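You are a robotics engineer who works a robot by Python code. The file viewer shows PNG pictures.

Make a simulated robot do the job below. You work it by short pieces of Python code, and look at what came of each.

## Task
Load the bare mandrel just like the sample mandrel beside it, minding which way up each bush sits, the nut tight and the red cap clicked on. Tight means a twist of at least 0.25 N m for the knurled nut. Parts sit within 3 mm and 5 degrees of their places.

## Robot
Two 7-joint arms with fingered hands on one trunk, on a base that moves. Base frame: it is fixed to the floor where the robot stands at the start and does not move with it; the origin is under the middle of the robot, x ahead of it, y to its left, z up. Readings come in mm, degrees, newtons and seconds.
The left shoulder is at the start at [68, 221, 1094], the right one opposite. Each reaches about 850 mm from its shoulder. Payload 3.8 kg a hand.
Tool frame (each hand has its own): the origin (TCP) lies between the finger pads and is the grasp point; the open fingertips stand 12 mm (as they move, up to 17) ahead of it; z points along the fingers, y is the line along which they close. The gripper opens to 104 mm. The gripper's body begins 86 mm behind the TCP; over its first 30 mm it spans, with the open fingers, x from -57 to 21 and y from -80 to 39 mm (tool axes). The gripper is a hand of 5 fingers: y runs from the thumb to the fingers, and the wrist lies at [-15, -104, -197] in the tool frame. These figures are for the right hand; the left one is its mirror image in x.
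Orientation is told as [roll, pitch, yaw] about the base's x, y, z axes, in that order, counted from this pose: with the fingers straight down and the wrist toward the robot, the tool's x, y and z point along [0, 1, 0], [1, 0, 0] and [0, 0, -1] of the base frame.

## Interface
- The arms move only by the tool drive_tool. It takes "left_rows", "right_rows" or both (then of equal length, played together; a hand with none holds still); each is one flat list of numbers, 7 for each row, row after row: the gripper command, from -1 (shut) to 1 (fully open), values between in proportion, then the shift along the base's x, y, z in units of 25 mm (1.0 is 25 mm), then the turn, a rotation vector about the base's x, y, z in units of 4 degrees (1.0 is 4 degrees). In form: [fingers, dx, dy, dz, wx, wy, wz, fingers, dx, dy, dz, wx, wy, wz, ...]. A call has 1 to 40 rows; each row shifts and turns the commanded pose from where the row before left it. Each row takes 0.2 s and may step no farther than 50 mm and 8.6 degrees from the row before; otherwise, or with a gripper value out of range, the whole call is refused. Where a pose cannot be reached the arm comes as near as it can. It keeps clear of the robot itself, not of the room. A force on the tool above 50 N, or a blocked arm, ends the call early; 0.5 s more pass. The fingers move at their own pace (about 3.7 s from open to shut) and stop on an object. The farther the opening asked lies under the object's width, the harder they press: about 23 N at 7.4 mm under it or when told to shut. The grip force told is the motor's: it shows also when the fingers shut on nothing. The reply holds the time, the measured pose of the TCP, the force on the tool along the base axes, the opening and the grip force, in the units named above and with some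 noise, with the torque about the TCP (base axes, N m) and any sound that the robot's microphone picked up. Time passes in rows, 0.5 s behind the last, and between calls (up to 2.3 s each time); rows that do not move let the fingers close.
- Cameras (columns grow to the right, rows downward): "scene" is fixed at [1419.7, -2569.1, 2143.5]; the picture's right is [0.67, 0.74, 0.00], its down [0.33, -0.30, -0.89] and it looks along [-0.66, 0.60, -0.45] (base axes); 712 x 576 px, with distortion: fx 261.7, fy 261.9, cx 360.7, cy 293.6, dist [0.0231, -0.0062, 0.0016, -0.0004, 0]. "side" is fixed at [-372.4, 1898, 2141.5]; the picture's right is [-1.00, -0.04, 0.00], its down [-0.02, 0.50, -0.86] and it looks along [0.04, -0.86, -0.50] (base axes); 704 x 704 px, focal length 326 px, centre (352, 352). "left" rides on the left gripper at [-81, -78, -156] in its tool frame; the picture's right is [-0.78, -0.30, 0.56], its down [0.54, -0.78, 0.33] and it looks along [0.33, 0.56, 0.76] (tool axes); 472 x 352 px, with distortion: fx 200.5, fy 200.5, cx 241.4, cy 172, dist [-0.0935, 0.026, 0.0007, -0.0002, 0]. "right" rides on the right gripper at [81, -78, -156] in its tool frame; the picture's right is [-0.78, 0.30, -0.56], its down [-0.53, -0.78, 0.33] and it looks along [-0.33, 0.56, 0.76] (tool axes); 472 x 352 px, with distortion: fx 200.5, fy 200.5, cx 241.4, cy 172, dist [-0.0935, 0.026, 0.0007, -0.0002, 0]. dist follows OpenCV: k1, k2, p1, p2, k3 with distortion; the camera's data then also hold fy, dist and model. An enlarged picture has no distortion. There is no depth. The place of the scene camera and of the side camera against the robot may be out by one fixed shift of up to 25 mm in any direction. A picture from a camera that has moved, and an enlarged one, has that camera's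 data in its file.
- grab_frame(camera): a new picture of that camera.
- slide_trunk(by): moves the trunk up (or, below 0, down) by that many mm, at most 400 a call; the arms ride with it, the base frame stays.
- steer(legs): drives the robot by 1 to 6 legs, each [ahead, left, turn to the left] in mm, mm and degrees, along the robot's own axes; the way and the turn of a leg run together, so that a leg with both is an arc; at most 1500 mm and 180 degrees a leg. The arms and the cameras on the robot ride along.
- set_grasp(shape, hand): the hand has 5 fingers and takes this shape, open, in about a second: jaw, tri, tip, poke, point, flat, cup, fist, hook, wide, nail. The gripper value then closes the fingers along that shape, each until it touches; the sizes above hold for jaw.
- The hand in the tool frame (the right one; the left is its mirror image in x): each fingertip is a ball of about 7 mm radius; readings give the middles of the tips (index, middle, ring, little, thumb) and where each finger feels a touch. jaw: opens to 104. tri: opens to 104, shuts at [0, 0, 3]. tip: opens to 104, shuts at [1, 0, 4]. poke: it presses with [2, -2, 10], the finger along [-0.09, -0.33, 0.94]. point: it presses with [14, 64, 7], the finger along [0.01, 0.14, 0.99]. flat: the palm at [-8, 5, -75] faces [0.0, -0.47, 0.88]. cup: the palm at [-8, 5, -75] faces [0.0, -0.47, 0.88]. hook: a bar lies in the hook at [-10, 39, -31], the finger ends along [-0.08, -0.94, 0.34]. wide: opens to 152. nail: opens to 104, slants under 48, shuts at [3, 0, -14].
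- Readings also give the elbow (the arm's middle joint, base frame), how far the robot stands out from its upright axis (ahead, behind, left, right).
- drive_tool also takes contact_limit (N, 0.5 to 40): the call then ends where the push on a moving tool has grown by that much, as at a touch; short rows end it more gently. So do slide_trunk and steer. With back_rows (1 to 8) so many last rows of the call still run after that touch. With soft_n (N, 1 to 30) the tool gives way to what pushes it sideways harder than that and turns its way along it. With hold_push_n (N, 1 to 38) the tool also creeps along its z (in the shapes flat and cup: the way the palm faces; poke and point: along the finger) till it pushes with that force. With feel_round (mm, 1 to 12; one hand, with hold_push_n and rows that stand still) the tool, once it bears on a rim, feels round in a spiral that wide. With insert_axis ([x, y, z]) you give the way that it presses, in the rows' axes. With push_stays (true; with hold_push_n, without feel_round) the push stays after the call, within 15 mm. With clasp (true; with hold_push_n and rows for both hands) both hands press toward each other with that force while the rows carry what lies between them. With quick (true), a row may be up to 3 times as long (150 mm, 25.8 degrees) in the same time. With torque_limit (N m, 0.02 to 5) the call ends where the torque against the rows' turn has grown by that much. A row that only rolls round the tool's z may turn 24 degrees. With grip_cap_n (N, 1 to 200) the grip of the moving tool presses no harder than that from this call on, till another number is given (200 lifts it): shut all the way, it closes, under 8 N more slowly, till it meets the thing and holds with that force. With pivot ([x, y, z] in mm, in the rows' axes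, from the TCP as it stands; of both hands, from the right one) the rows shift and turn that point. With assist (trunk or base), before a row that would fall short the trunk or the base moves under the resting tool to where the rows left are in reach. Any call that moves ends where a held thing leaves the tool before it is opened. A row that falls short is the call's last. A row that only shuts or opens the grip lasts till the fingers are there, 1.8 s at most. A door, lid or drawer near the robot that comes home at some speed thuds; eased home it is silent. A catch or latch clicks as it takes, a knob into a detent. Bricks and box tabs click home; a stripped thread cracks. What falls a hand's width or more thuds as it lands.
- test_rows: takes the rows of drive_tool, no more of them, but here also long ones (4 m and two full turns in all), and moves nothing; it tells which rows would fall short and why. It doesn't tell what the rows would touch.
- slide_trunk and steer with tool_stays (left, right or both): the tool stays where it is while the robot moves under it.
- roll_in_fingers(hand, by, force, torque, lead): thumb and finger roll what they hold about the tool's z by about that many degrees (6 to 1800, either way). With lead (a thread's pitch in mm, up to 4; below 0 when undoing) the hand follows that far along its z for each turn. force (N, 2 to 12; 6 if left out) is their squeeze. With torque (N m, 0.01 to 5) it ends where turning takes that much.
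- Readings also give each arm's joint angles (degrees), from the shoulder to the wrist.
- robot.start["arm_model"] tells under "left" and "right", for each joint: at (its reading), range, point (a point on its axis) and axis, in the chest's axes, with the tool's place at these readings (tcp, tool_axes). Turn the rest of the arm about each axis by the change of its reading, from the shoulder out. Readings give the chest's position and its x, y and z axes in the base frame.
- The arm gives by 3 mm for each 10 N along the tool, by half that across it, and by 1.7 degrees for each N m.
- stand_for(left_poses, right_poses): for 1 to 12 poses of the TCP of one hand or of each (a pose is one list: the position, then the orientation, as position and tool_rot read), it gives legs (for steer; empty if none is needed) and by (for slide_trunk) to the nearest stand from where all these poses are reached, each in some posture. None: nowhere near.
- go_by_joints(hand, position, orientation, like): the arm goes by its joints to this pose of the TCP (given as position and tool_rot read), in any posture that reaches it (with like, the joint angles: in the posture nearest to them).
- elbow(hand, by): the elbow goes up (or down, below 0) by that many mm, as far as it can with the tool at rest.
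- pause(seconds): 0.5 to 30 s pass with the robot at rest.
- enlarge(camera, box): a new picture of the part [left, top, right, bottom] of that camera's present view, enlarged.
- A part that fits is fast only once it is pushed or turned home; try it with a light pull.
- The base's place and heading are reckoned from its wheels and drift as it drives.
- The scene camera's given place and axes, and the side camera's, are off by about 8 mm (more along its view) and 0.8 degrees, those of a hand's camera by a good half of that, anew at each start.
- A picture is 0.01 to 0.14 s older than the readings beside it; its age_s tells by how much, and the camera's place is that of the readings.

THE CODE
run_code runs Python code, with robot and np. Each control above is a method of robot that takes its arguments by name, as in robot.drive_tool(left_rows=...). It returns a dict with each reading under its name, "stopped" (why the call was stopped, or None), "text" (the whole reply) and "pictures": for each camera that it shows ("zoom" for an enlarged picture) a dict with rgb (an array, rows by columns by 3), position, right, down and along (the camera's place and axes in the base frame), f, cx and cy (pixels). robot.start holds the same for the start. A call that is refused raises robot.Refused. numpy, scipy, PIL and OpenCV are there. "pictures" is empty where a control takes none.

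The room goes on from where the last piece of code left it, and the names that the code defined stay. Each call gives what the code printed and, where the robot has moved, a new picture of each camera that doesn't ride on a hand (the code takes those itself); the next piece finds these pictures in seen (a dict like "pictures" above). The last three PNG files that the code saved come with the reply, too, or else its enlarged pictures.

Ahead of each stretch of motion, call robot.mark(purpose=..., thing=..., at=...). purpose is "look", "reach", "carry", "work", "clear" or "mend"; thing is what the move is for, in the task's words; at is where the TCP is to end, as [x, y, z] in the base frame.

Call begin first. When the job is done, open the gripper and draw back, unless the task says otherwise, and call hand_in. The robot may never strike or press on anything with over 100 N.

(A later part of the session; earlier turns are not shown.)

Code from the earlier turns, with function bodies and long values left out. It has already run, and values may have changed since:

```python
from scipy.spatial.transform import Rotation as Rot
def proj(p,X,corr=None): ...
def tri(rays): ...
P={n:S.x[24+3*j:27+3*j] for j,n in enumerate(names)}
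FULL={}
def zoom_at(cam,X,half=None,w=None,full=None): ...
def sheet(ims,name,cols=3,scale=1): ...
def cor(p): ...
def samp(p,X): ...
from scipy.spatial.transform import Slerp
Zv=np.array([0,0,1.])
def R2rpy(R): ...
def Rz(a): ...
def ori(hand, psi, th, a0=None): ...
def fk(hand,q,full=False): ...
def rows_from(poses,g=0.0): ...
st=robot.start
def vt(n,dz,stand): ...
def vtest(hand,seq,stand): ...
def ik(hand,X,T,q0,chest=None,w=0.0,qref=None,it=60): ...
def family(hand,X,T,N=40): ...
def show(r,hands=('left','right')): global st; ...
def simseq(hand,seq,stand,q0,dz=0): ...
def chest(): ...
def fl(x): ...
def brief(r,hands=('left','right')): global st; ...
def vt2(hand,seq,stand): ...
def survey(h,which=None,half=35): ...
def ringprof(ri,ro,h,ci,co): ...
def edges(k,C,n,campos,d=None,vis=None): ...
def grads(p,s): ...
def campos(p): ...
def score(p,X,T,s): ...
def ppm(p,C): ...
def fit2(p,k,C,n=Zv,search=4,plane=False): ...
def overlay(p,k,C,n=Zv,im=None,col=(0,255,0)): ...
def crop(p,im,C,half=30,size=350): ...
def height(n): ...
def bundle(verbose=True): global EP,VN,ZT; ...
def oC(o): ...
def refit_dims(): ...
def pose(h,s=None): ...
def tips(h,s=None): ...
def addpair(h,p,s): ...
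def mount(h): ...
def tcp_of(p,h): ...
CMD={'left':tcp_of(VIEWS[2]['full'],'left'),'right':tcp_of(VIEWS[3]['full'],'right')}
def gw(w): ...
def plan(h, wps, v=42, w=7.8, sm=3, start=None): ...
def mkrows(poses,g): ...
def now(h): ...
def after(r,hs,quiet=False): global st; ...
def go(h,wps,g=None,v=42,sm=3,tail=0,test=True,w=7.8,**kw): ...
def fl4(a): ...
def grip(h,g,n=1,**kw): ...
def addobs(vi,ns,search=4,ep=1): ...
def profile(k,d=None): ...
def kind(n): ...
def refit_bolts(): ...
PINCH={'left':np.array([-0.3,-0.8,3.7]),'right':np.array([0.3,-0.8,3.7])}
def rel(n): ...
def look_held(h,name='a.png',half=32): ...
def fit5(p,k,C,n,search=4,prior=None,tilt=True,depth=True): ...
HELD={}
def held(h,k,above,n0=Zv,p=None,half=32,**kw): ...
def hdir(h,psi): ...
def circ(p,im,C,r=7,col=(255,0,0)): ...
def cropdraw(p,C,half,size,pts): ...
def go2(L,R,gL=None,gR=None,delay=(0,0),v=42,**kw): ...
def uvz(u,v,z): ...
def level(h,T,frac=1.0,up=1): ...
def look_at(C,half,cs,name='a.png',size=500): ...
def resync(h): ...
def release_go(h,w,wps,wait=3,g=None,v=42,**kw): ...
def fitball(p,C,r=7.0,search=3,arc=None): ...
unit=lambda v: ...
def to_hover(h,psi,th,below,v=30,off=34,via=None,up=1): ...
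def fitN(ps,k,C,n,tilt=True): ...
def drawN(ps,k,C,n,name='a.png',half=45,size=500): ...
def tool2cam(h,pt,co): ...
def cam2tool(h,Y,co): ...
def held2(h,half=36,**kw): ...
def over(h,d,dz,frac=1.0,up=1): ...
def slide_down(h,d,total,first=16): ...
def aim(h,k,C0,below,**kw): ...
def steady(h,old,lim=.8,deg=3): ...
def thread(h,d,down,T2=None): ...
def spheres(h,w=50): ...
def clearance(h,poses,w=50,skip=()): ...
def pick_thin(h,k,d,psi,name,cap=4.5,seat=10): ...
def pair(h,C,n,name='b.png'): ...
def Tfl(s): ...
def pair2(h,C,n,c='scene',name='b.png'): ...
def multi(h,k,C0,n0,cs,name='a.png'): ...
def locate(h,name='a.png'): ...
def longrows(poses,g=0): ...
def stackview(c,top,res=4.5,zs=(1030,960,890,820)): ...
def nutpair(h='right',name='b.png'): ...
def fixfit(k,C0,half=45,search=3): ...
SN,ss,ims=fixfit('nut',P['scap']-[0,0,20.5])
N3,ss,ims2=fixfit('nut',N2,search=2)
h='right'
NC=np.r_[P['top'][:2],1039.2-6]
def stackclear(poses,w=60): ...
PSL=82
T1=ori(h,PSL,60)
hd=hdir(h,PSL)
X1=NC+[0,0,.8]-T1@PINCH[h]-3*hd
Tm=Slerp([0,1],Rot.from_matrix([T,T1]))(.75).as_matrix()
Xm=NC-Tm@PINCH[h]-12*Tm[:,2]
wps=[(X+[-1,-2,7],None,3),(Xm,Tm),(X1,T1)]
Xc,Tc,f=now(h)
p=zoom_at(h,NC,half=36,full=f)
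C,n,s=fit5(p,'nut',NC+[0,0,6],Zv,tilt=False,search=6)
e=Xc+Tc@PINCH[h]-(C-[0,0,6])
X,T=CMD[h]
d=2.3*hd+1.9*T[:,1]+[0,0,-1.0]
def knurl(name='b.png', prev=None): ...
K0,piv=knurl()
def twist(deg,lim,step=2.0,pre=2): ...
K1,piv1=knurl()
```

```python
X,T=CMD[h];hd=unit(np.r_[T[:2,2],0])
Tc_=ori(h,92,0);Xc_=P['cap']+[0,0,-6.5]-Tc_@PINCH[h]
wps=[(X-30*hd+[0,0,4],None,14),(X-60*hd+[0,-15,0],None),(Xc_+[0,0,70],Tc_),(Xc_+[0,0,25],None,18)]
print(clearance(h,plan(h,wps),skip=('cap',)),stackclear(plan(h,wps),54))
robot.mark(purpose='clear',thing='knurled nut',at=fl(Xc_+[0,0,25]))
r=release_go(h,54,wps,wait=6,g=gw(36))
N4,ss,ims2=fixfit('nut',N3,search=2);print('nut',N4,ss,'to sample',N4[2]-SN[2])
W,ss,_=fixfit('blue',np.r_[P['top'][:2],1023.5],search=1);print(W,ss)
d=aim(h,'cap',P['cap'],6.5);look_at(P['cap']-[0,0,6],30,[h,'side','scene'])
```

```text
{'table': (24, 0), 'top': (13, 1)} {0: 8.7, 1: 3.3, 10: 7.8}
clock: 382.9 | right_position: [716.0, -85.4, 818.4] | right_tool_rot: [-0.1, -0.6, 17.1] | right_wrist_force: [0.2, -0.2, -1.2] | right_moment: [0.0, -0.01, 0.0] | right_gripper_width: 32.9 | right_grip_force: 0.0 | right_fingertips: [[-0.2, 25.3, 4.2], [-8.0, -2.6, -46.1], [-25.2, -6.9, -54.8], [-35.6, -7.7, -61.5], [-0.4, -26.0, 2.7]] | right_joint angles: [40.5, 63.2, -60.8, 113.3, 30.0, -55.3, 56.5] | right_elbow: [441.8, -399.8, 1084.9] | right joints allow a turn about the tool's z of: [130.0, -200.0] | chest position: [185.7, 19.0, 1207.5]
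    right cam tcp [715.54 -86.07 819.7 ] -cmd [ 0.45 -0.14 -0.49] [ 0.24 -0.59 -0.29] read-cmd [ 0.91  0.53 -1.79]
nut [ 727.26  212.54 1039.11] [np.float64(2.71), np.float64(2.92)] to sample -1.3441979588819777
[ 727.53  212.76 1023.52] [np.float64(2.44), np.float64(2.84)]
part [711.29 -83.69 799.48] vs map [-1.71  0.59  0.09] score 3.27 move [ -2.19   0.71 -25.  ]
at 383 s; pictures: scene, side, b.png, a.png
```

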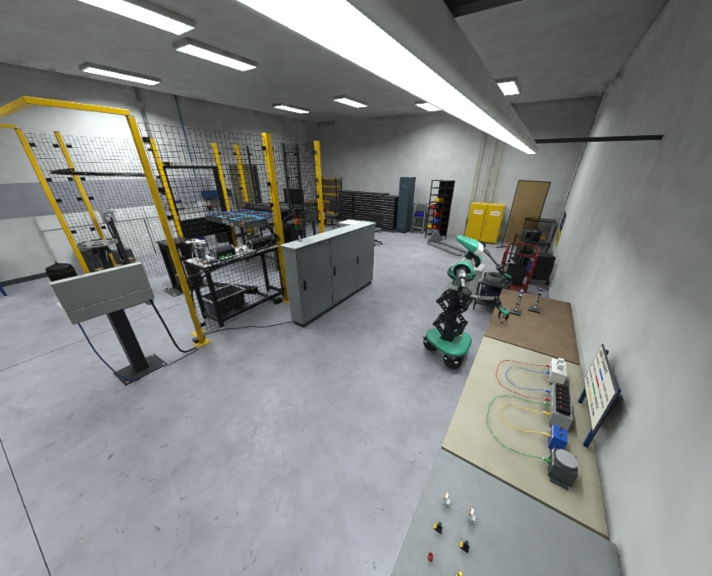

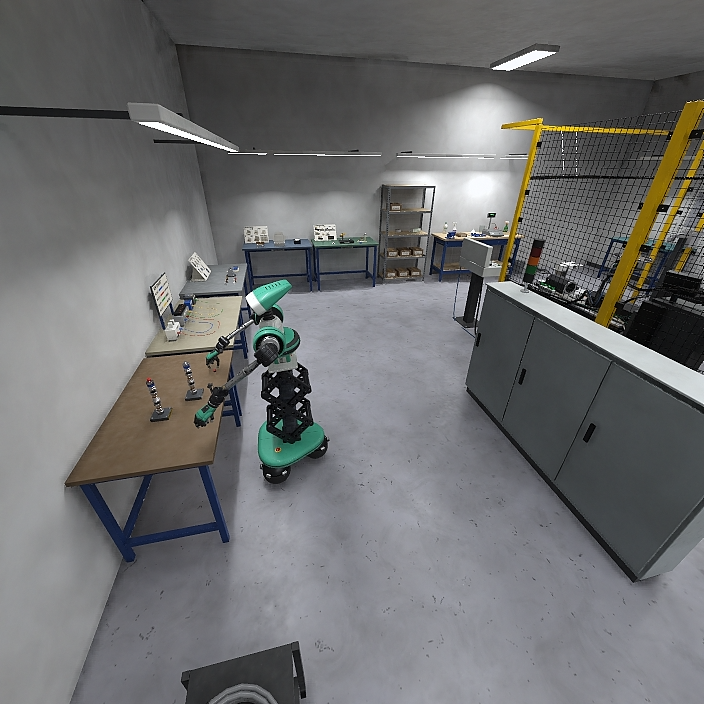

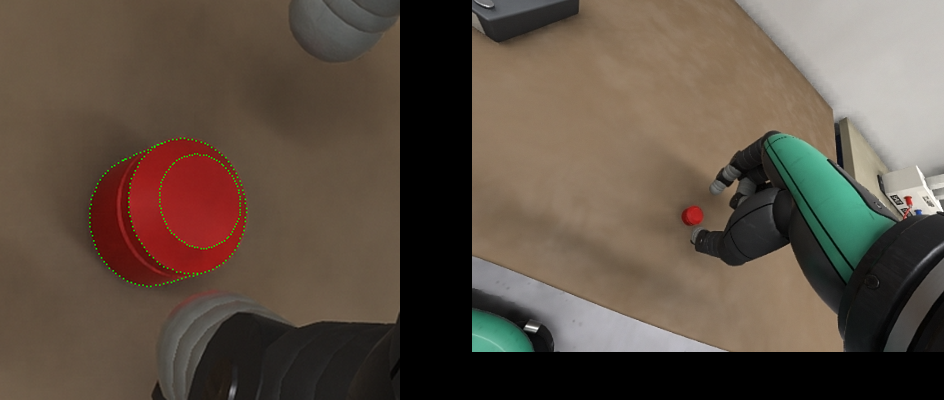

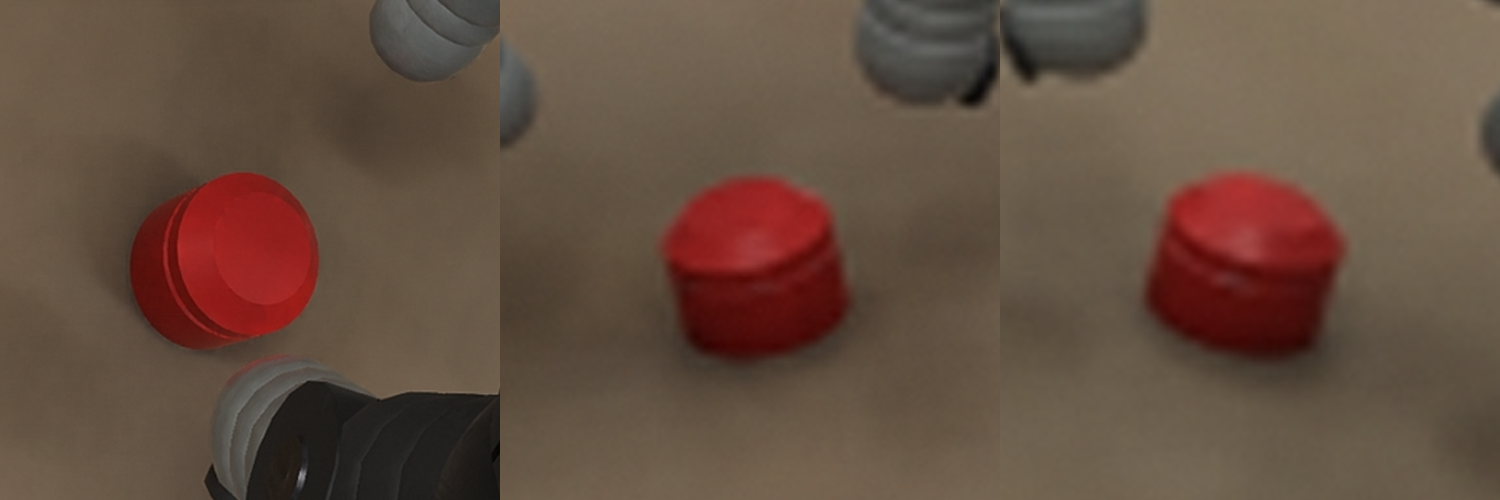

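```python
X,T=CMD[h];d=d+[0,0,-.4]
robot.mark(purpose='reach',thing='red cap',at=fl(X+d))
r=go(h,[(X+d+[0,0,5],T,5),(X+d,T,2)],sm=1.5,contact_limit=2.0)
C,n,im0=held(h,'cap',6.5,tilt=False,half=24);Xc,Tc,f=now(h);e=Xc+Tc@PINCH[h]-C;print('pinch-part',e,e@Tc)
sheet([im0],'b.png',cols=1);look_at(C,32,[h,'side','scene'])
```

```text
clock: 384.9 | right_position: [714.2, -85.8, 794.0] | right_tool_rot: [-0.1, -0.7, 17.1] | right_wrist_force: [-0.5, -0.3, -0.3] | right_moment: [0.03, 0.03, 0.01] | right_gripper_width: 32.9 | right_grip_force: 0.0 | right_fingertips: [[-0.2, 25.3, 4.2], [-8.0, -2.6, -46.1], [-25.2, -6.9, -54.8], [-35.6, -7.7, -61.5], [-0.4, -26.0, 2.7]] | right_joint angles: [39.9, 62.0, -63.4, 110.8, 26.9, -52.6, 58.4] | right_elbow: [443.2, -392.9, 1076.2] | right joints allow a turn about the tool's z of: [130.0, -200.0] | chest position: [186.2, 18.9, 1205.4]
    right cam tcp [714.66 -87.16 792.8 ] -cmd [ 1.75 -1.94 -1.99] [ 0.25 -0.66 -0.24] read-cmd [ 1.29 -0.58 -0.79]
held cap top centre in tool [ 3.46 -1.17 -4.66] axis(base) deg [0. 0.] score 3.32 C [712.47 -84.22 797.45]
pinch-part [ 0.13 -1.27 -6.37] [-1.26 -0.33  6.36]
at 385 s; pictures: scene, side, b.png, a.png
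```

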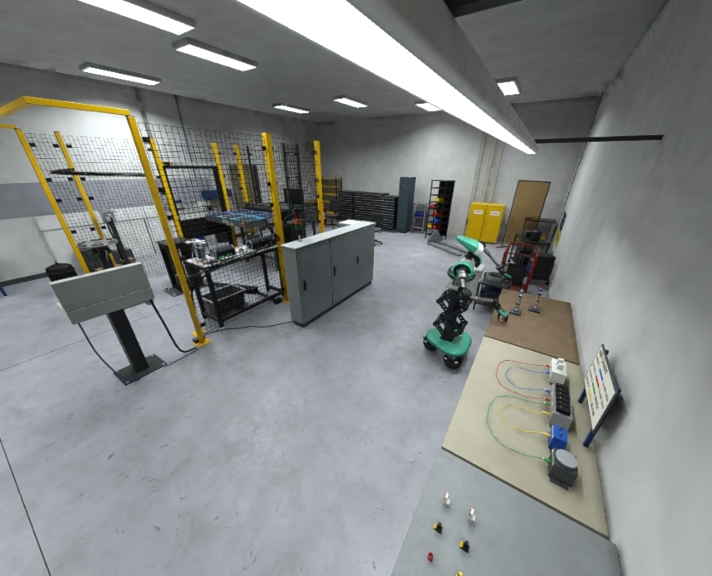

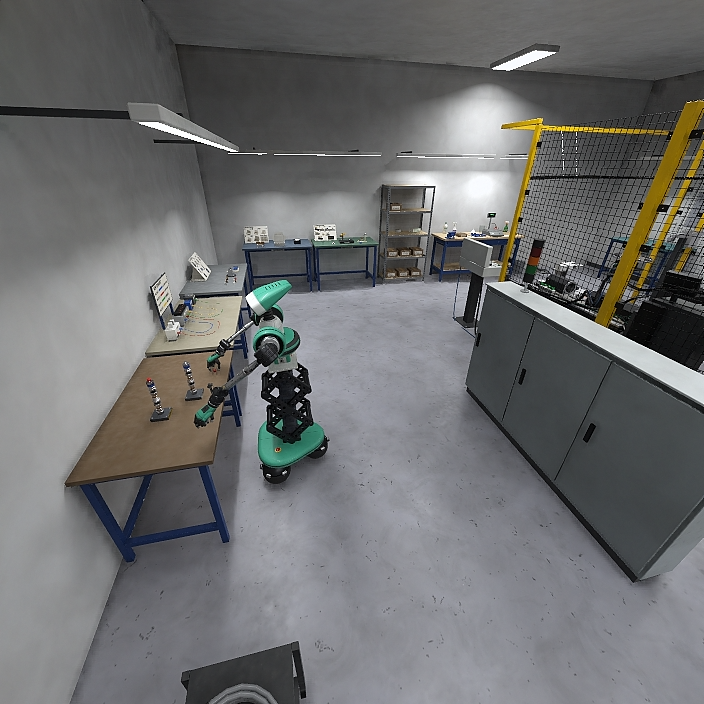

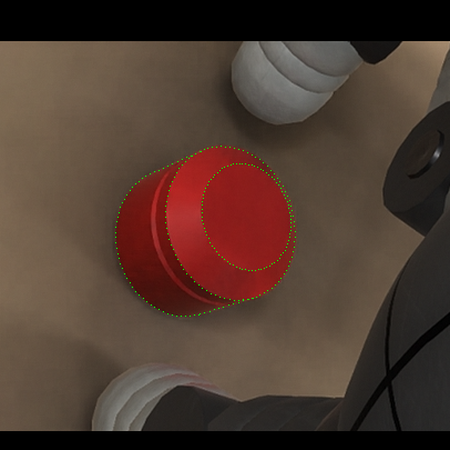

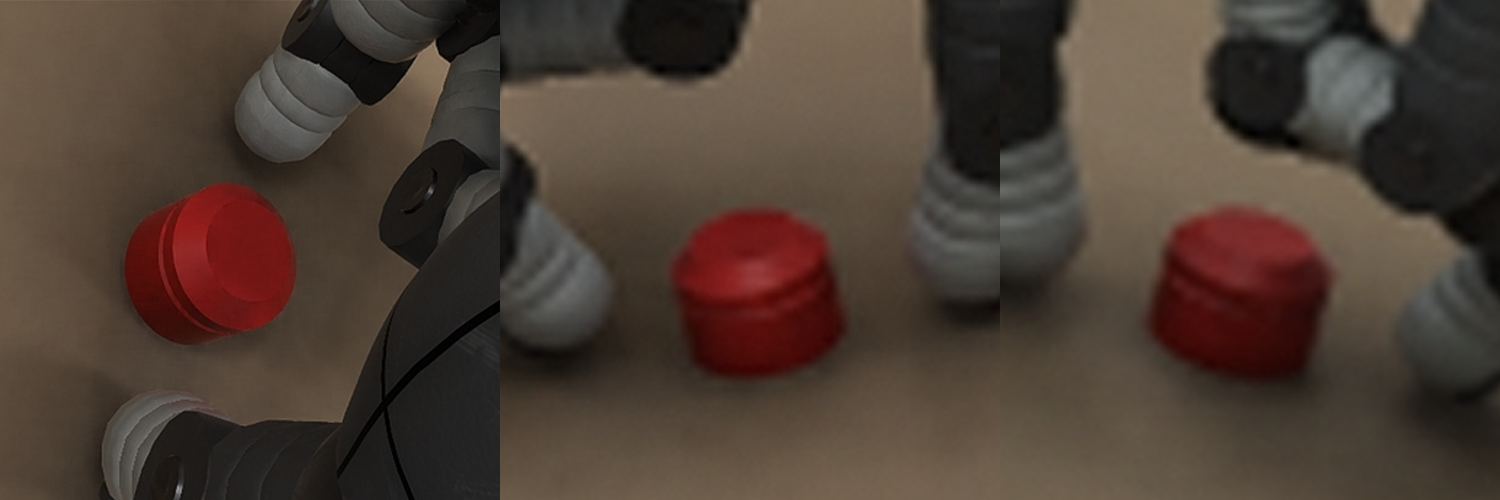

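```python
X,T=CMD[h]
r=go(h,[(X+1.1*T[:,0]+[0,0,-.4],None)],g=-1,v=1.5,sm=.5,tail=6,grip_cap_n=4)
C,n,im0=held(h,'cap',6.5,half=24)
if st['right_grip_force']>3:
    robot.mark(purpose='carry',thing='red cap',at=fl(P['top']+[0,0,3]))
    X,T=CMD[h];r=go(h,[(X+[0,0,8],None)],v=4,sm=1.5)
    C,n,im1=held2(h,half=26);sheet([im0,im1],'b.png',cols=2)
look_at(C-[0,0,6],32,[h,'side','scene'])
```

```text
clock: 387.2 | right_position: [714.0, -85.4, 794.0] | right_tool_rot: [-0.1, -0.7, 17.1] | right_wrist_force: [0.6, 0.0, -0.3] | right_mean force: [-0.07, -0.11, -0.01] | right_moment: [-0.02, 0.0, 0.0] | right_gripper_width: 14.5 | right_grip_force: 5.0 | right_fingertips: [[1.2, 13.4, 3.9], [-7.4, -4.5, -55.6], [-25.7, -5.8, -61.6], [-36.3, -6.4, -67.4], [0.6, -16.7, 3.1]] | right_touch: [[1.4, 8.6, 4.1], -, -, -, [-0.6, -10.4, 3.0]] | right_joint angles: [39.9, 61.8, -63.4, 110.8, 26.8, -52.8, 58.5] | right_elbow: [444.2, -394.9, 1077.1] | right joints allow a turn about the tool's z of: [130.0, -200.0] | chest position: [186.3, 18.9, 1205.4]
    right cam tcp [714.22 -84.94 794.29] -cmd [ 1.64 -0.77 -0.1 ] [ 0.23 -0.7  -0.19] read-cmd [ 1.42 -1.23 -0.39]
held cap top centre in tool [ 2.22 -3.11 -5.71] axis(base) deg [-1.52 -0.74] score 3.07 C [710.52 -83.75 799.96]
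clock: 388.3 | right_position: [714.7, -85.0, 802.0] | right_tool_rot: [-0.1, -0.7, 17.1] | right_wrist_force: [0.2, 0.4, 0.6] | right_moment: [-0.02, 0.01, 0.0] | right_gripper_width: 14.0 | right_grip_force: 3.9 | right_fingertips: [[0.6, 13.7, 4.1], [-7.4, -4.5, -55.6], [-25.7, -5.8, -61.6], [-35.9, -7.8, -68.6], [0.5, -16.0, 2.4]] | right_touch: [[2.1, 8.4, 3.6], -, -, -, [-0.1, -10.6, 3.0]] | right_joint angles: [40.4, 62.3, -62.9, 111.8, 27.7, -53.6, 58.2] | right_elbow: [439.0, -397.7, 1081.3] | right joints allow a turn about the tool's z of: [130.0, -200.0] | chest position: [186.3, 18.9, 1205.4]
    right cam tcp [713.26 -85.47 801.65] -cmd [ 0.68 -1.3  -0.74] [ 0.18 -0.59 -0.37] read-cmd [ 2.12 -0.83 -0.39]
held cap in tool [ 2.72 -1.6  -5.62] moved [0.49 1.51 0.09] turned [ 3.27 -0.53 -0.01] axis(base) [1.55 0.76] score 2.99 C [710.88 -83.35 807.25]
at 388 s; pictures: scene, side, b.png, a.png
```

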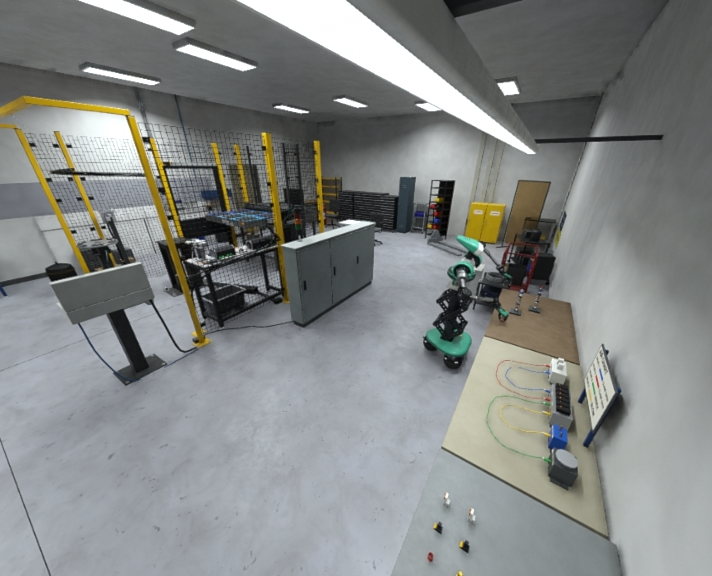

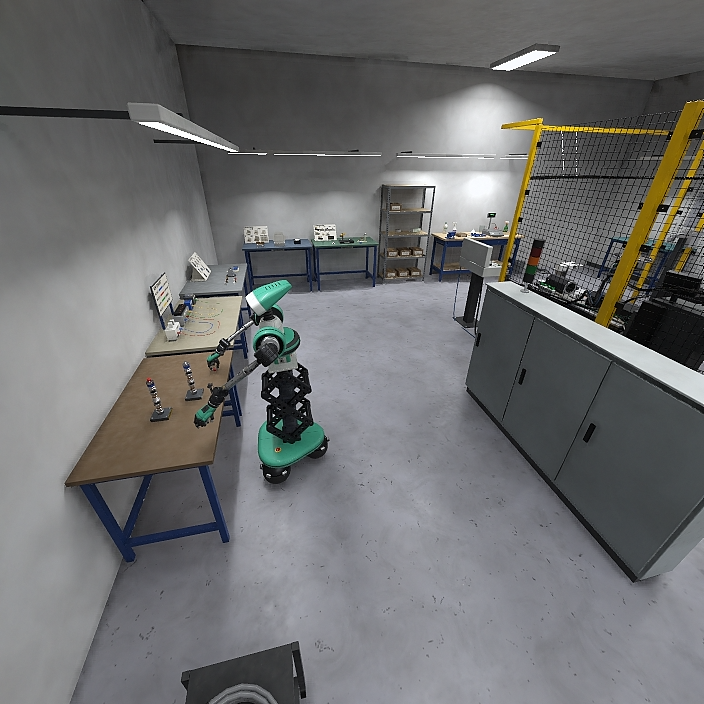

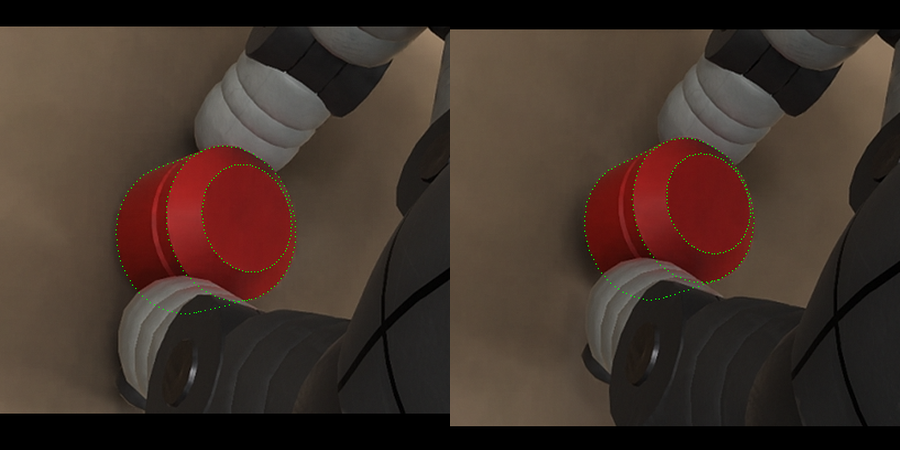

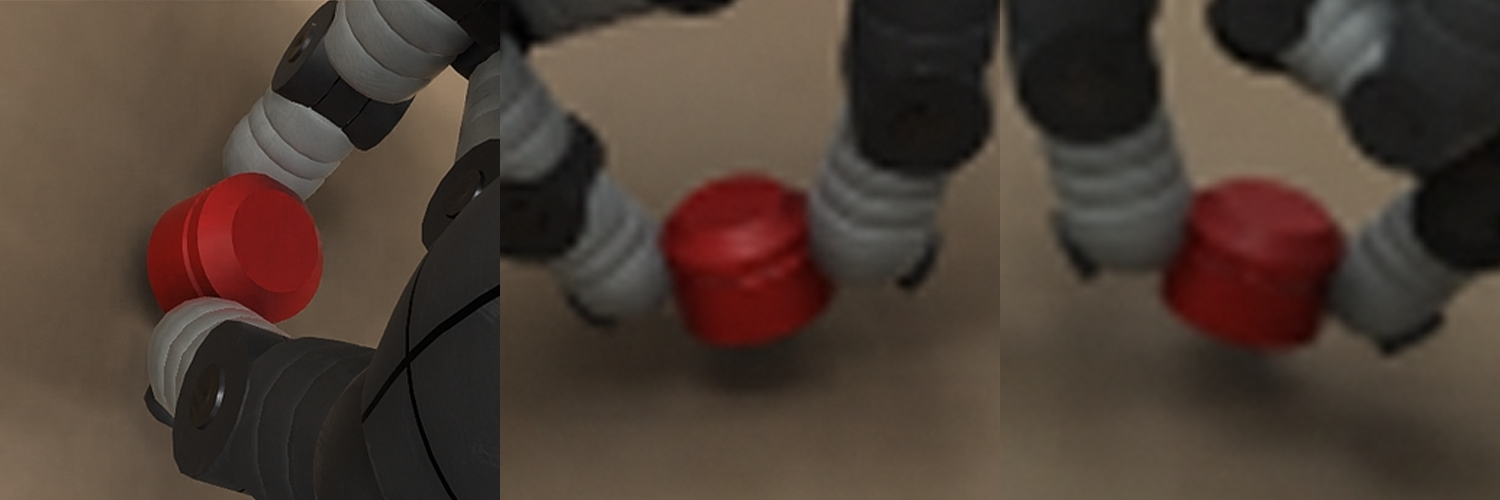

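```python
PSC=108;T2=level(h,ori(h,PSC,0),frac=.7);hd=hdir(h,PSC)
tgt=P['top']+[0,0,23]-T2@HELD[h][1]-16*hd
X,T=CMD[h]
wps=[(X+[0,5,25],None,18),(tgt+[0,0,-8]-50*hd,T2),(tgt,None,20)]
print(stackclear(plan(h,wps,v=34),20))
old=HELD[h]
r=go(h,wps,v=34);LEFTON=[]
C,n,im=held2(h,half=26)
D=pair(h,C,n)
look_at(P['top']+[0,0,5],40,[h],name='a.png',size=600)
```

```text
{}
clock: 392.0 | right_position: [740.2, 198.2, 1070.2] | right_tool_rot: [0.1, -2.2, 32.7] | right_wrist_force: [0.2, 0.0, 0.9] | right_moment: [-0.02, 0.0, -0.01] | right_gripper_width: 12.8 | right_grip_force: 4.1 | right_fingertips: [[0.6, 13.7, 4.1], [-7.4, -4.5, -55.6], [-25.7, -5.8, -61.6], [-35.9, -7.8, -68.6], [0.5, -16.0, 2.4]] | right_touch: [[2.7, 8.8, 3.1], -, -, -, [-0.5, -10.0, 2.8]] | right_joint angles: [79.5, 16.2, -60.4, 87.8, 45.8, -84.7, 41.4] | right_elbow: [570.4, -171.6, 1141.2] | right joints allow a turn about the tool's z of: [100.0, -90.0] | chest position: [186.4, 19.1, 1205.0]
    right cam tcp [ 741.16  196.31 1072.21] -cmd [ 2.48 -1.76 -0.13] [ 0.22 -0.6  -0.51] read-cmd [ 1.52  0.13 -2.14]
held cap in tool [ 2.74 -2.02 -5.05] moved [ 0.03 -0.42  0.57] turned [-1.28  0.84  0.03] axis(base) [-0.68 -1.17] score 3.56 C [ 737.82  197.41 1077.17]
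hand cam: tip [ 727.99  212.07 1054.92] 2.05 tip-part [ -9.82  14.66 -22.25]
side tip-part [ -9.91  14.69 -22.01] mismatch [-0.41  0.63  0.72] 3.29 tipfit [ 0.19  0.14 -0.02]
scene tip-part [-10.13  14.56 -22.04] mismatch [-0.69  0.66 -0.22] 2.53 tipfit [0.39 0.33 0.61]
at 392 s; pictures: scene, side, b.png, a.png
```

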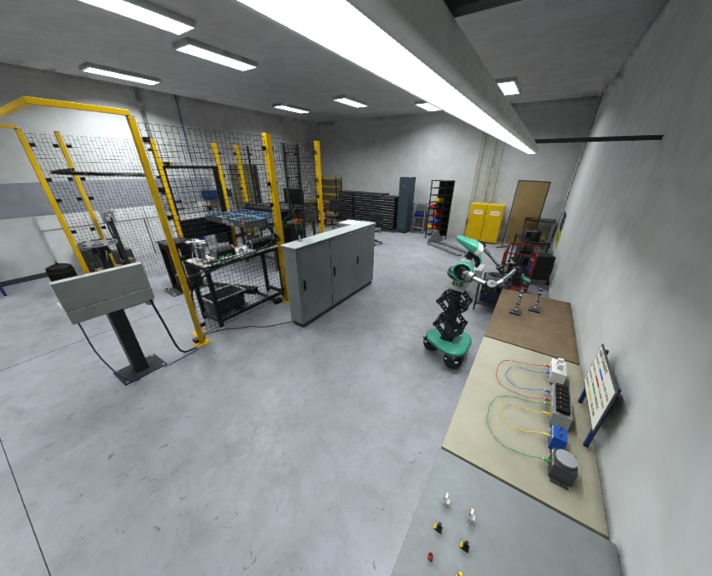

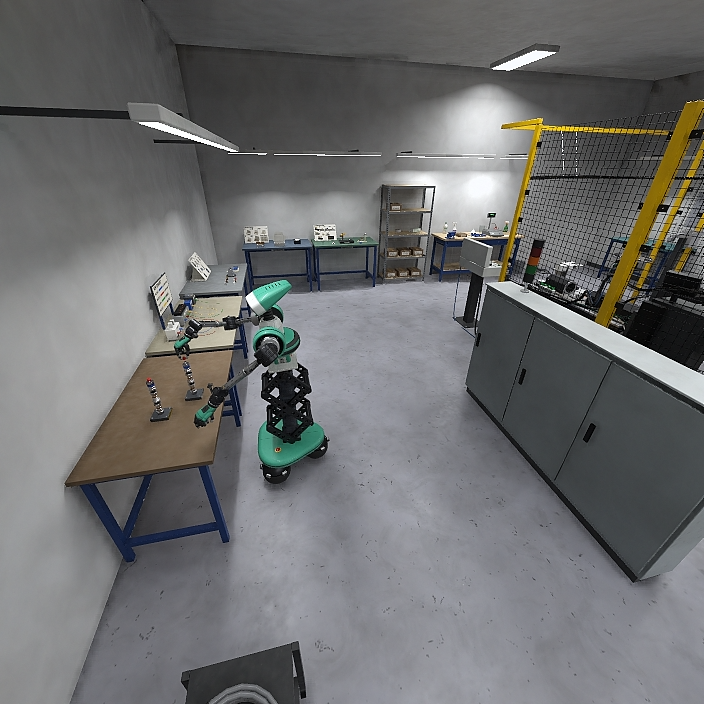

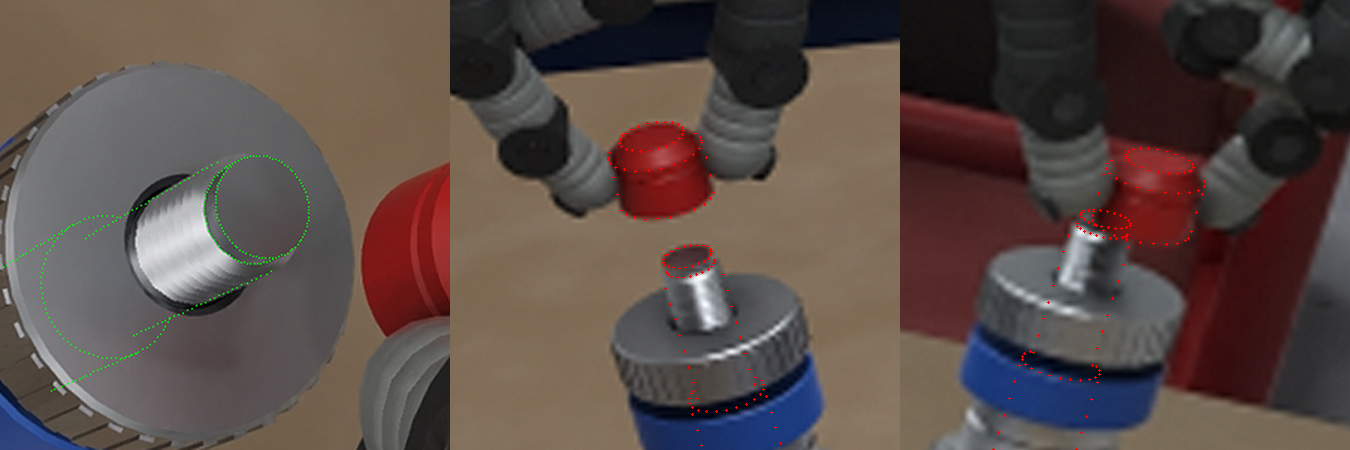

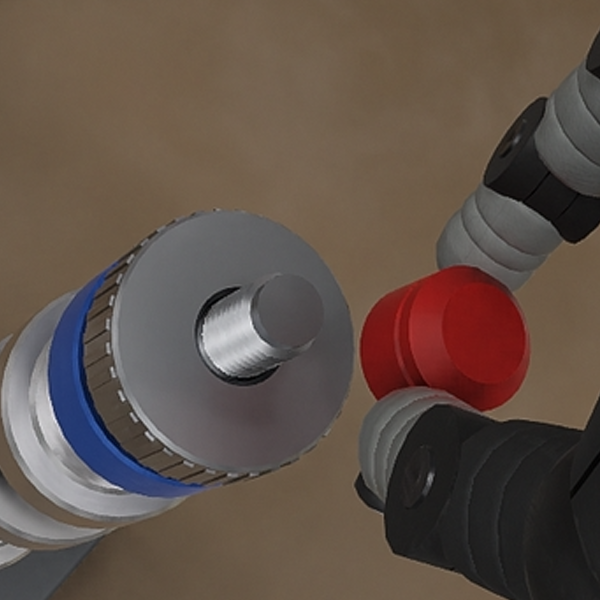

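```python
X2,T2=over(h,D[1],-3.5,frac=.8)
r=go(h,[(X2,T2,10)],sm=2)
def cappair(name='b.png'):
    C,n,im=held2(h,half=26);Xc,Tc,f=now(h);ph=zoom_at(h,P['top']-[0,0,10],half=36,full=f)
    Cw,s2=fit2(ph,'nut',np.r_[C[:2],N4[2]],plane=True,search=4);Ct=np.r_[Cw[:2],P['top'][2]];print('hand (nut): tip-part',Ct-C,round(s2,2))
    ims=[crop(ph,overlay(ph,'nut',Cw),Cw+[0,0,12],32,450)];cp=campos(ph);out=[Ct-C];rays=[]
    for c in ('side','scene'):
        p=zoom_at(c,(C+Ct)/2,half=40,full=FULL[c]);A,s1=fit2(p,'cap',C,n);B=P['top'];cq=campos(p)
        A3=tri([(cp,unit(C-cp)),(cq,unit(A-cq))]);B3=tri([(cp,unit(Ct-cp)),(cq,unit(B-cq))]);out.append(B3-A3);rays.append((cq,unit(A-cq)))
        print(c,'tip-part',B3-A3,'mismatch',(B-Ct)-(A-C),round(s1,2))
        ims.append(cropdraw(p,(C+Ct)/2-[0,0,8],32,450,proj(p,edges('cap',A,n,cq)[0],cor(p))[::4]))
    out.append(P['top']-tri(rays));print('side+scene',out[-1])
    sheet(ims,name);return out
D=cappair()
```

```text
clock: 393.2 | right_position: [730.2, 213.0, 1068.3] | right_tool_rot: [0.1, -1.4, 33.2] | right_wrist_force: [0.6, -0.2, -0.2] | right_moment: [0.01, -0.02, 0.0] | right_gripper_width: 12.8 | right_grip_force: 3.7 | right_fingertips: [[0.6, 13.7, 4.1], [-7.4, -4.5, -55.6], [-25.7, -5.8, -61.6], [-35.9, -7.8, -68.6], [0.5, -16.0, 2.4]] | right_touch: [[2.3, 8.9, 4.3], -, -, -, [0.0, -9.9, 3.1]] | right_joint angles: [79.8, 13.5, -61.2, 86.3, 45.3, -85.4, 42.2] | right_elbow: [564.3, -153.9, 1139.4] | right joints allow a turn about the tool's z of: [90.0, -90.0] | chest position: [186.4, 19.0, 1205.0]
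    right cam tcp [ 730.31  212.86 1067.52] -cmd [ 1.58  0.18 -1.31] [ 0.59 -0.59 -0.14] read-cmd [ 1.47  0.32 -0.53]
held cap in tool [ 2.7  -2.02 -5.06] moved [-0.04 -0.   -0.01] turned [-0.22 -0.02  0.  ] axis(base) [-0.31 -0.72] score 3.58 C [ 727.02  213.95 1072.51]
hand (nut): tip-part [ -0.12  -0.88 -17.59] 2.29
side tip-part [  0.51  -1.04 -18.58] mismatch [ 0.27  0.28 -0.76] 3.22
scene tip-part [  0.12  -1.07 -18.32] mismatch [ 0.13 -0.61 -0.73] 2.66
side+scene [  0.04  -0.78 -18.49]
at 393 s; pictures: scene, side, b.png
```

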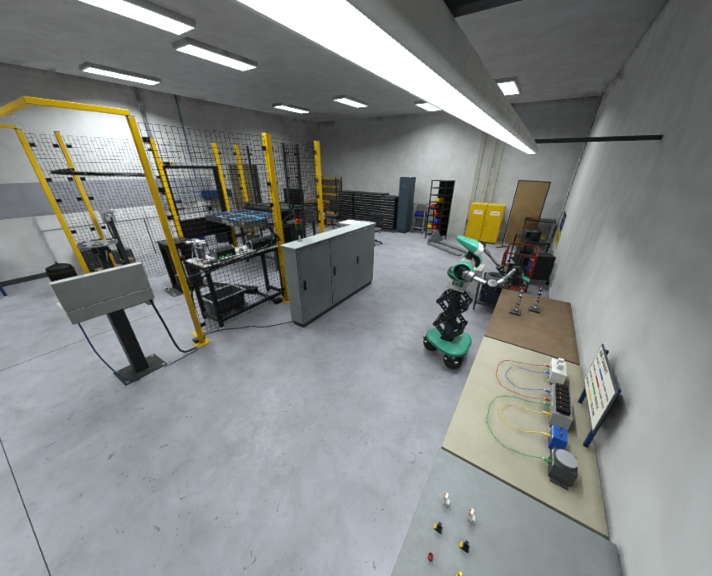

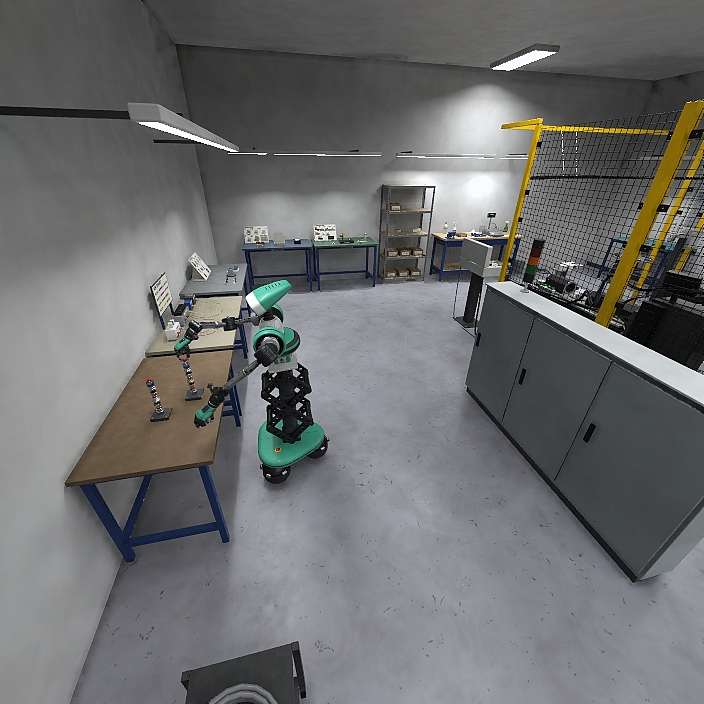

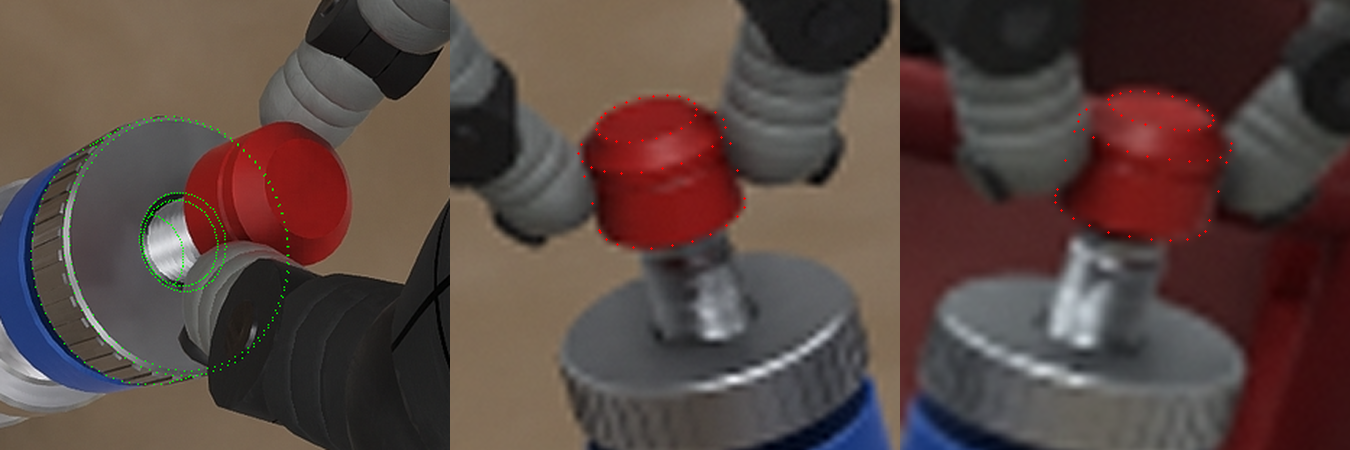

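```python
X,T=CMD[h];d=np.array([.15,-1.0,0])
r=go(h,[(X+d+[0,0,-1.2],None,1.5),(X+d+[0,0,-14.5],None,1.4)],sm=1,contact_limit=3)
D=cappair()
```

```text
clock: 395.8 | right_position: [731.0, 213.0, 1055.2] | right_tool_rot: [0.1, -1.4, 33.2] | right_wrist_force: [-0.3, -0.3, 0.9] | right_moment: [0.01, 0.01, 0.0] | right_gripper_width: 14.4 | right_grip_force: 4.0 | right_fingertips: [[0.6, 13.7, 4.1], [-7.4, -4.5, -55.6], [-25.7, -5.8, -61.6], [-35.9, -7.8, -68.6], [-0.5, -16.2, 2.9]] | right_touch: [[2.2, 8.9, 4.1], -, -, -, [-0.3, -10.3, 2.8]] | right_joint angles: [78.6, 14.0, -61.7, 86.7, 44.4, -84.3, 42.4] | right_elbow: [564.4, -153.6, 1133.5] | right joints allow a turn about the tool's z of: [90.0, -90.0] | chest position: [186.1, 19.0, 1205.0]
    right cam tcp [ 730.17  213.94 1054.8 ] -cmd [1.29 2.26 0.48] [ 0.73 -0.51 -0.19] read-cmd [2.12 1.32 0.87]
held cap in tool [ 2.64 -2.03 -5.99] moved [-0.06 -0.01 -0.93] turned [ 0.95 -0.94 -0.02] axis(base) [0.05 0.45] score 3.58 C [ 726.9   214.95 1060.74]
hand (nut): tip-part [-1.26  0.16 -5.82] 2.12
side tip-part [-0.39 -0.06 -7.25] mismatch [ 1.27 -1.09 -2.08] 3.05
scene tip-part [-0.54 -0.17 -7.41] mismatch [ 1.02 -2.79 -0.85] 2.71
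side+scene [-0.63 -0.26 -7.5 ]
at 396 s; pictures: scene, side, b.png
```

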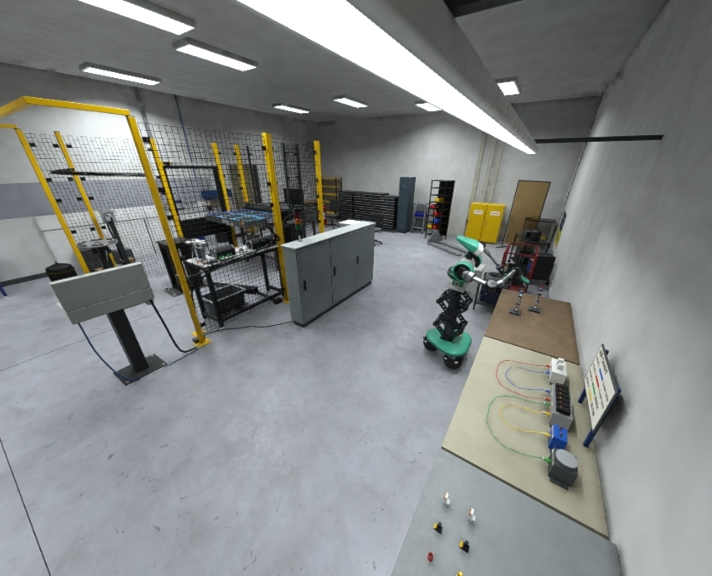

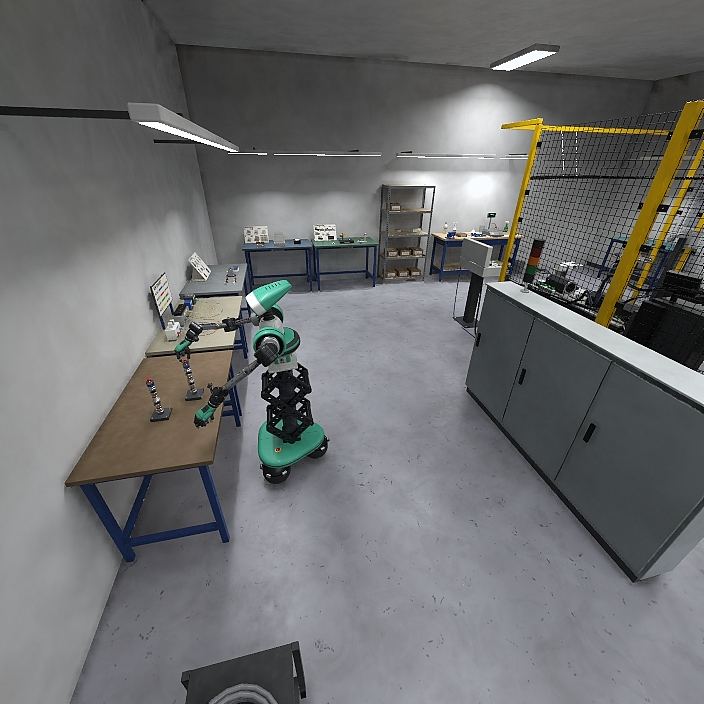

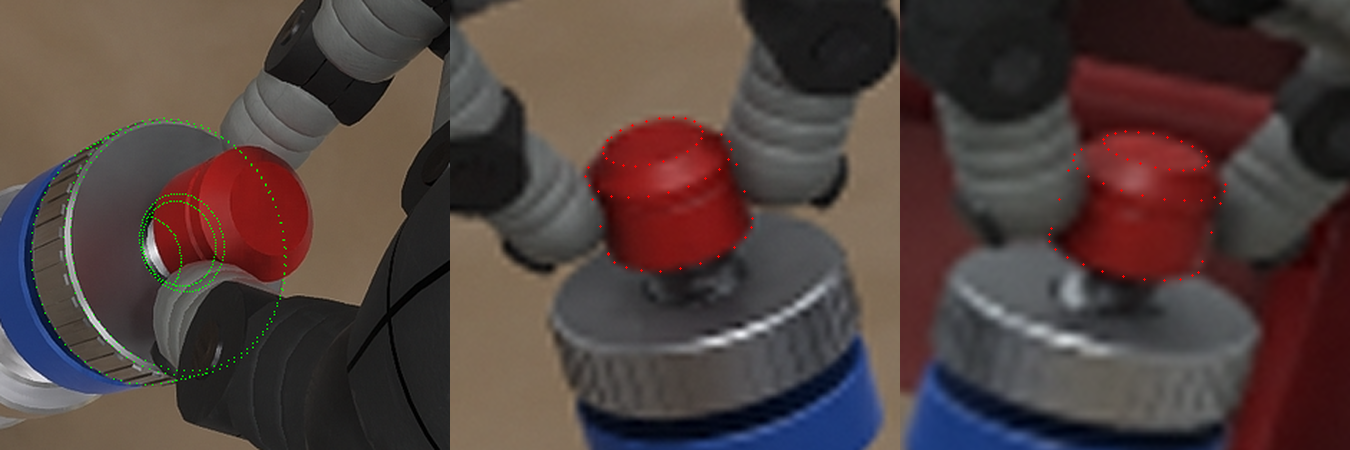

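```python
X,T=CMD[h]
robot.mark(purpose='work',thing='red cap',at=fl(pose(h)[0]-[0,0,2]))
rows=np.array([[-1,0,0,0,0,0,0]]*2+[[-1,-.3/25/6,0,-1.0/25,0,0,0]]*6,float)
r=robot.drive_tool(right_rows=fl4(rows),grip_cap_n=8,contact_limit=16);CMD[h]=(X+[-.3,0,-6],T);after(r,[h])
D=cappair()
```

```text
clock: 397.7 | right_position: [729.7, 212.5, 1053.3] | right_tool_rot: [0.0, -1.8, 33.2] | right_wrist_force: [1.3, -0.3, 8.7] | right_moment: [-0.01, -0.01, -0.02] | right_gripper_width: 13.8 | right_grip_force: 7.9 | right_fingertips: [[1.2, 12.8, 3.8], [-8.2, -2.1, -58.8], [-24.9, -4.1, -65.0], [-36.7, -6.0, -69.6], [0.3, -14.3, 3.2]] | right_touch: [[0.9, 8.7, 4.3], -, -, -, [-0.2, -10.1, 2.7]] | right_joint angles: [78.1, 14.3, -61.8, 87.3, 44.0, -84.0, 42.7] | right_elbow: [564.1, -158.3, 1131.9] | right joints allow a turn about the tool's z of: [90.0, -90.0] | chest position: [185.9, 18.9, 1205.0]
    right cam tcp [ 729.88  211.39 1052.69] -cmd [ 1.3  -0.29  4.37] [ 0.87 -0.74 -0.2 ] read-cmd [1.12 0.82 4.97]
held cap in tool [ 2.35 -1.57 -7.75] moved [-0.29  0.46 -1.76] turned [-0.3  -0.3  -0.01] axis(base) [-0.59  0.4 ] score 3.57 C [ 727.08  212.37 1060.39]
hand (nut): tip-part [-0.64  0.34 -5.47] 2.16
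side tip-part [ 0.31  0.1  -7.09] mismatch [ 0.23  0.59 -1.19] 3.05
scene tip-part [ 0.25  0.01 -7.13] mismatch [ 0.71 -0.62 -1.74] 2.64
side+scene [ 0.1  -0.01 -7.27]
at 398 s; pictures: scene, side, b.png
```

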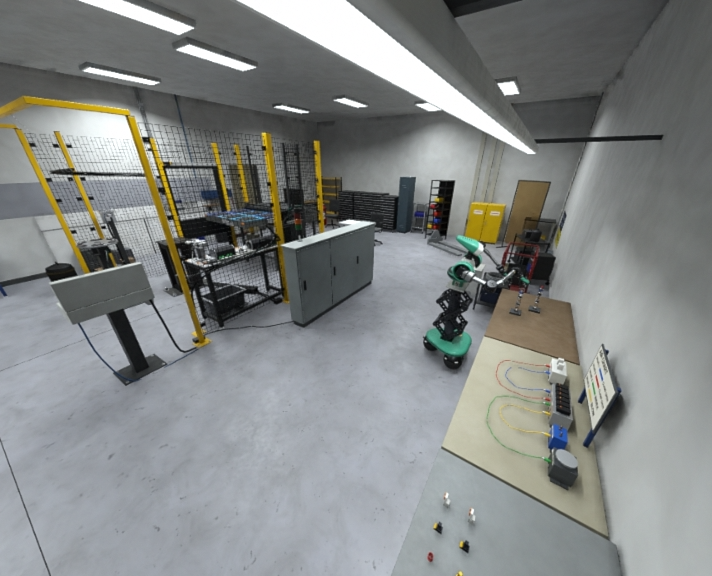

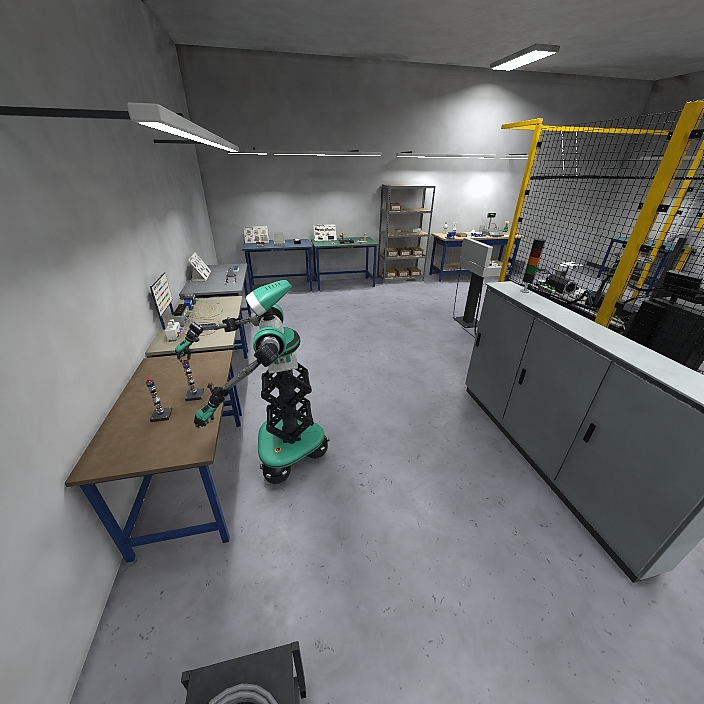

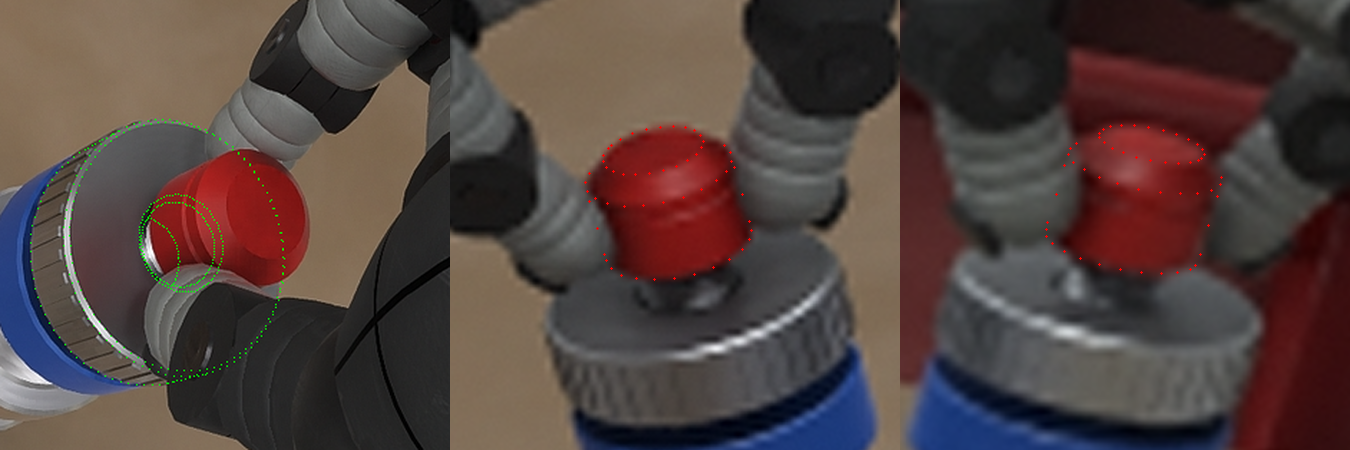

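```python
X,T=CMD[h]
rows=np.array([[-1,0,0,-.2/25,0,0,0]]+[[-1,0,0,-1.4/25,0,0,0]]*3,float)
r=robot.drive_tool(right_rows=fl4(rows),grip_cap_n=11,contact_limit=14);CMD[h]=(X+[0,0,-4.4],T);after(r,[h])
D=cappair()
```

```text
clock: 398.8 | right_position: [729.5, 212.4, 1049.5] | right_tool_rot: [0.0, -1.8, 33.1] | right_wrist_force: [1.9, 0.8, 8.0] | right_moment: [0.02, -0.04, -0.01] | right_gripper_width: 14.8 | right_grip_force: 10.7 | right_fingertips: [[1.2, 12.8, 3.8], [-8.2, -2.1, -58.8], [-24.9, -4.1, -65.0], [-36.7, -6.0, -69.6], [1.0, -14.7, 2.4]] | right_touch: [[1.3, 8.4, 3.9], -, -, -, [0.4, -9.9, 3.1]] | right_joint angles: [77.8, 14.2, -61.9, 87.2, 43.6, -83.6, 42.7] | right_elbow: [563.7, -156.2, 1130.0] | right joints allow a turn about the tool's z of: [90.0, -90.0] | chest position: [185.7, 19.5, 1205.9] | heard: snap
    right cam tcp [ 729.33  211.22 1048.95] -cmd [ 0.75 -0.45  5.02] [ 0.92 -0.88 -0.25] read-cmd [0.92 0.72 5.57]
held cap in tool [  2.22  -1.58 -10.37] moved [-0.13 -0.01 -2.62] turned [-0.07  0.48  0.01] axis(base) [-0.53 -0.09] score 3.59 C [ 726.51  212.04 1059.26]
hand (nut): tip-part [-0.98  0.22 -4.34] 2.03
side tip-part [ 0.01 -0.03 -6.01] mismatch [ 0.29  0.55 -1.28] 2.95
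scene tip-part [ 0.06 -0.14 -6.16] mismatch [ 0.82 -0.45 -1.99] 2.67
side+scene [-0.09 -0.26 -6.28]
at 399 s; pictures: scene, side, b.png
```

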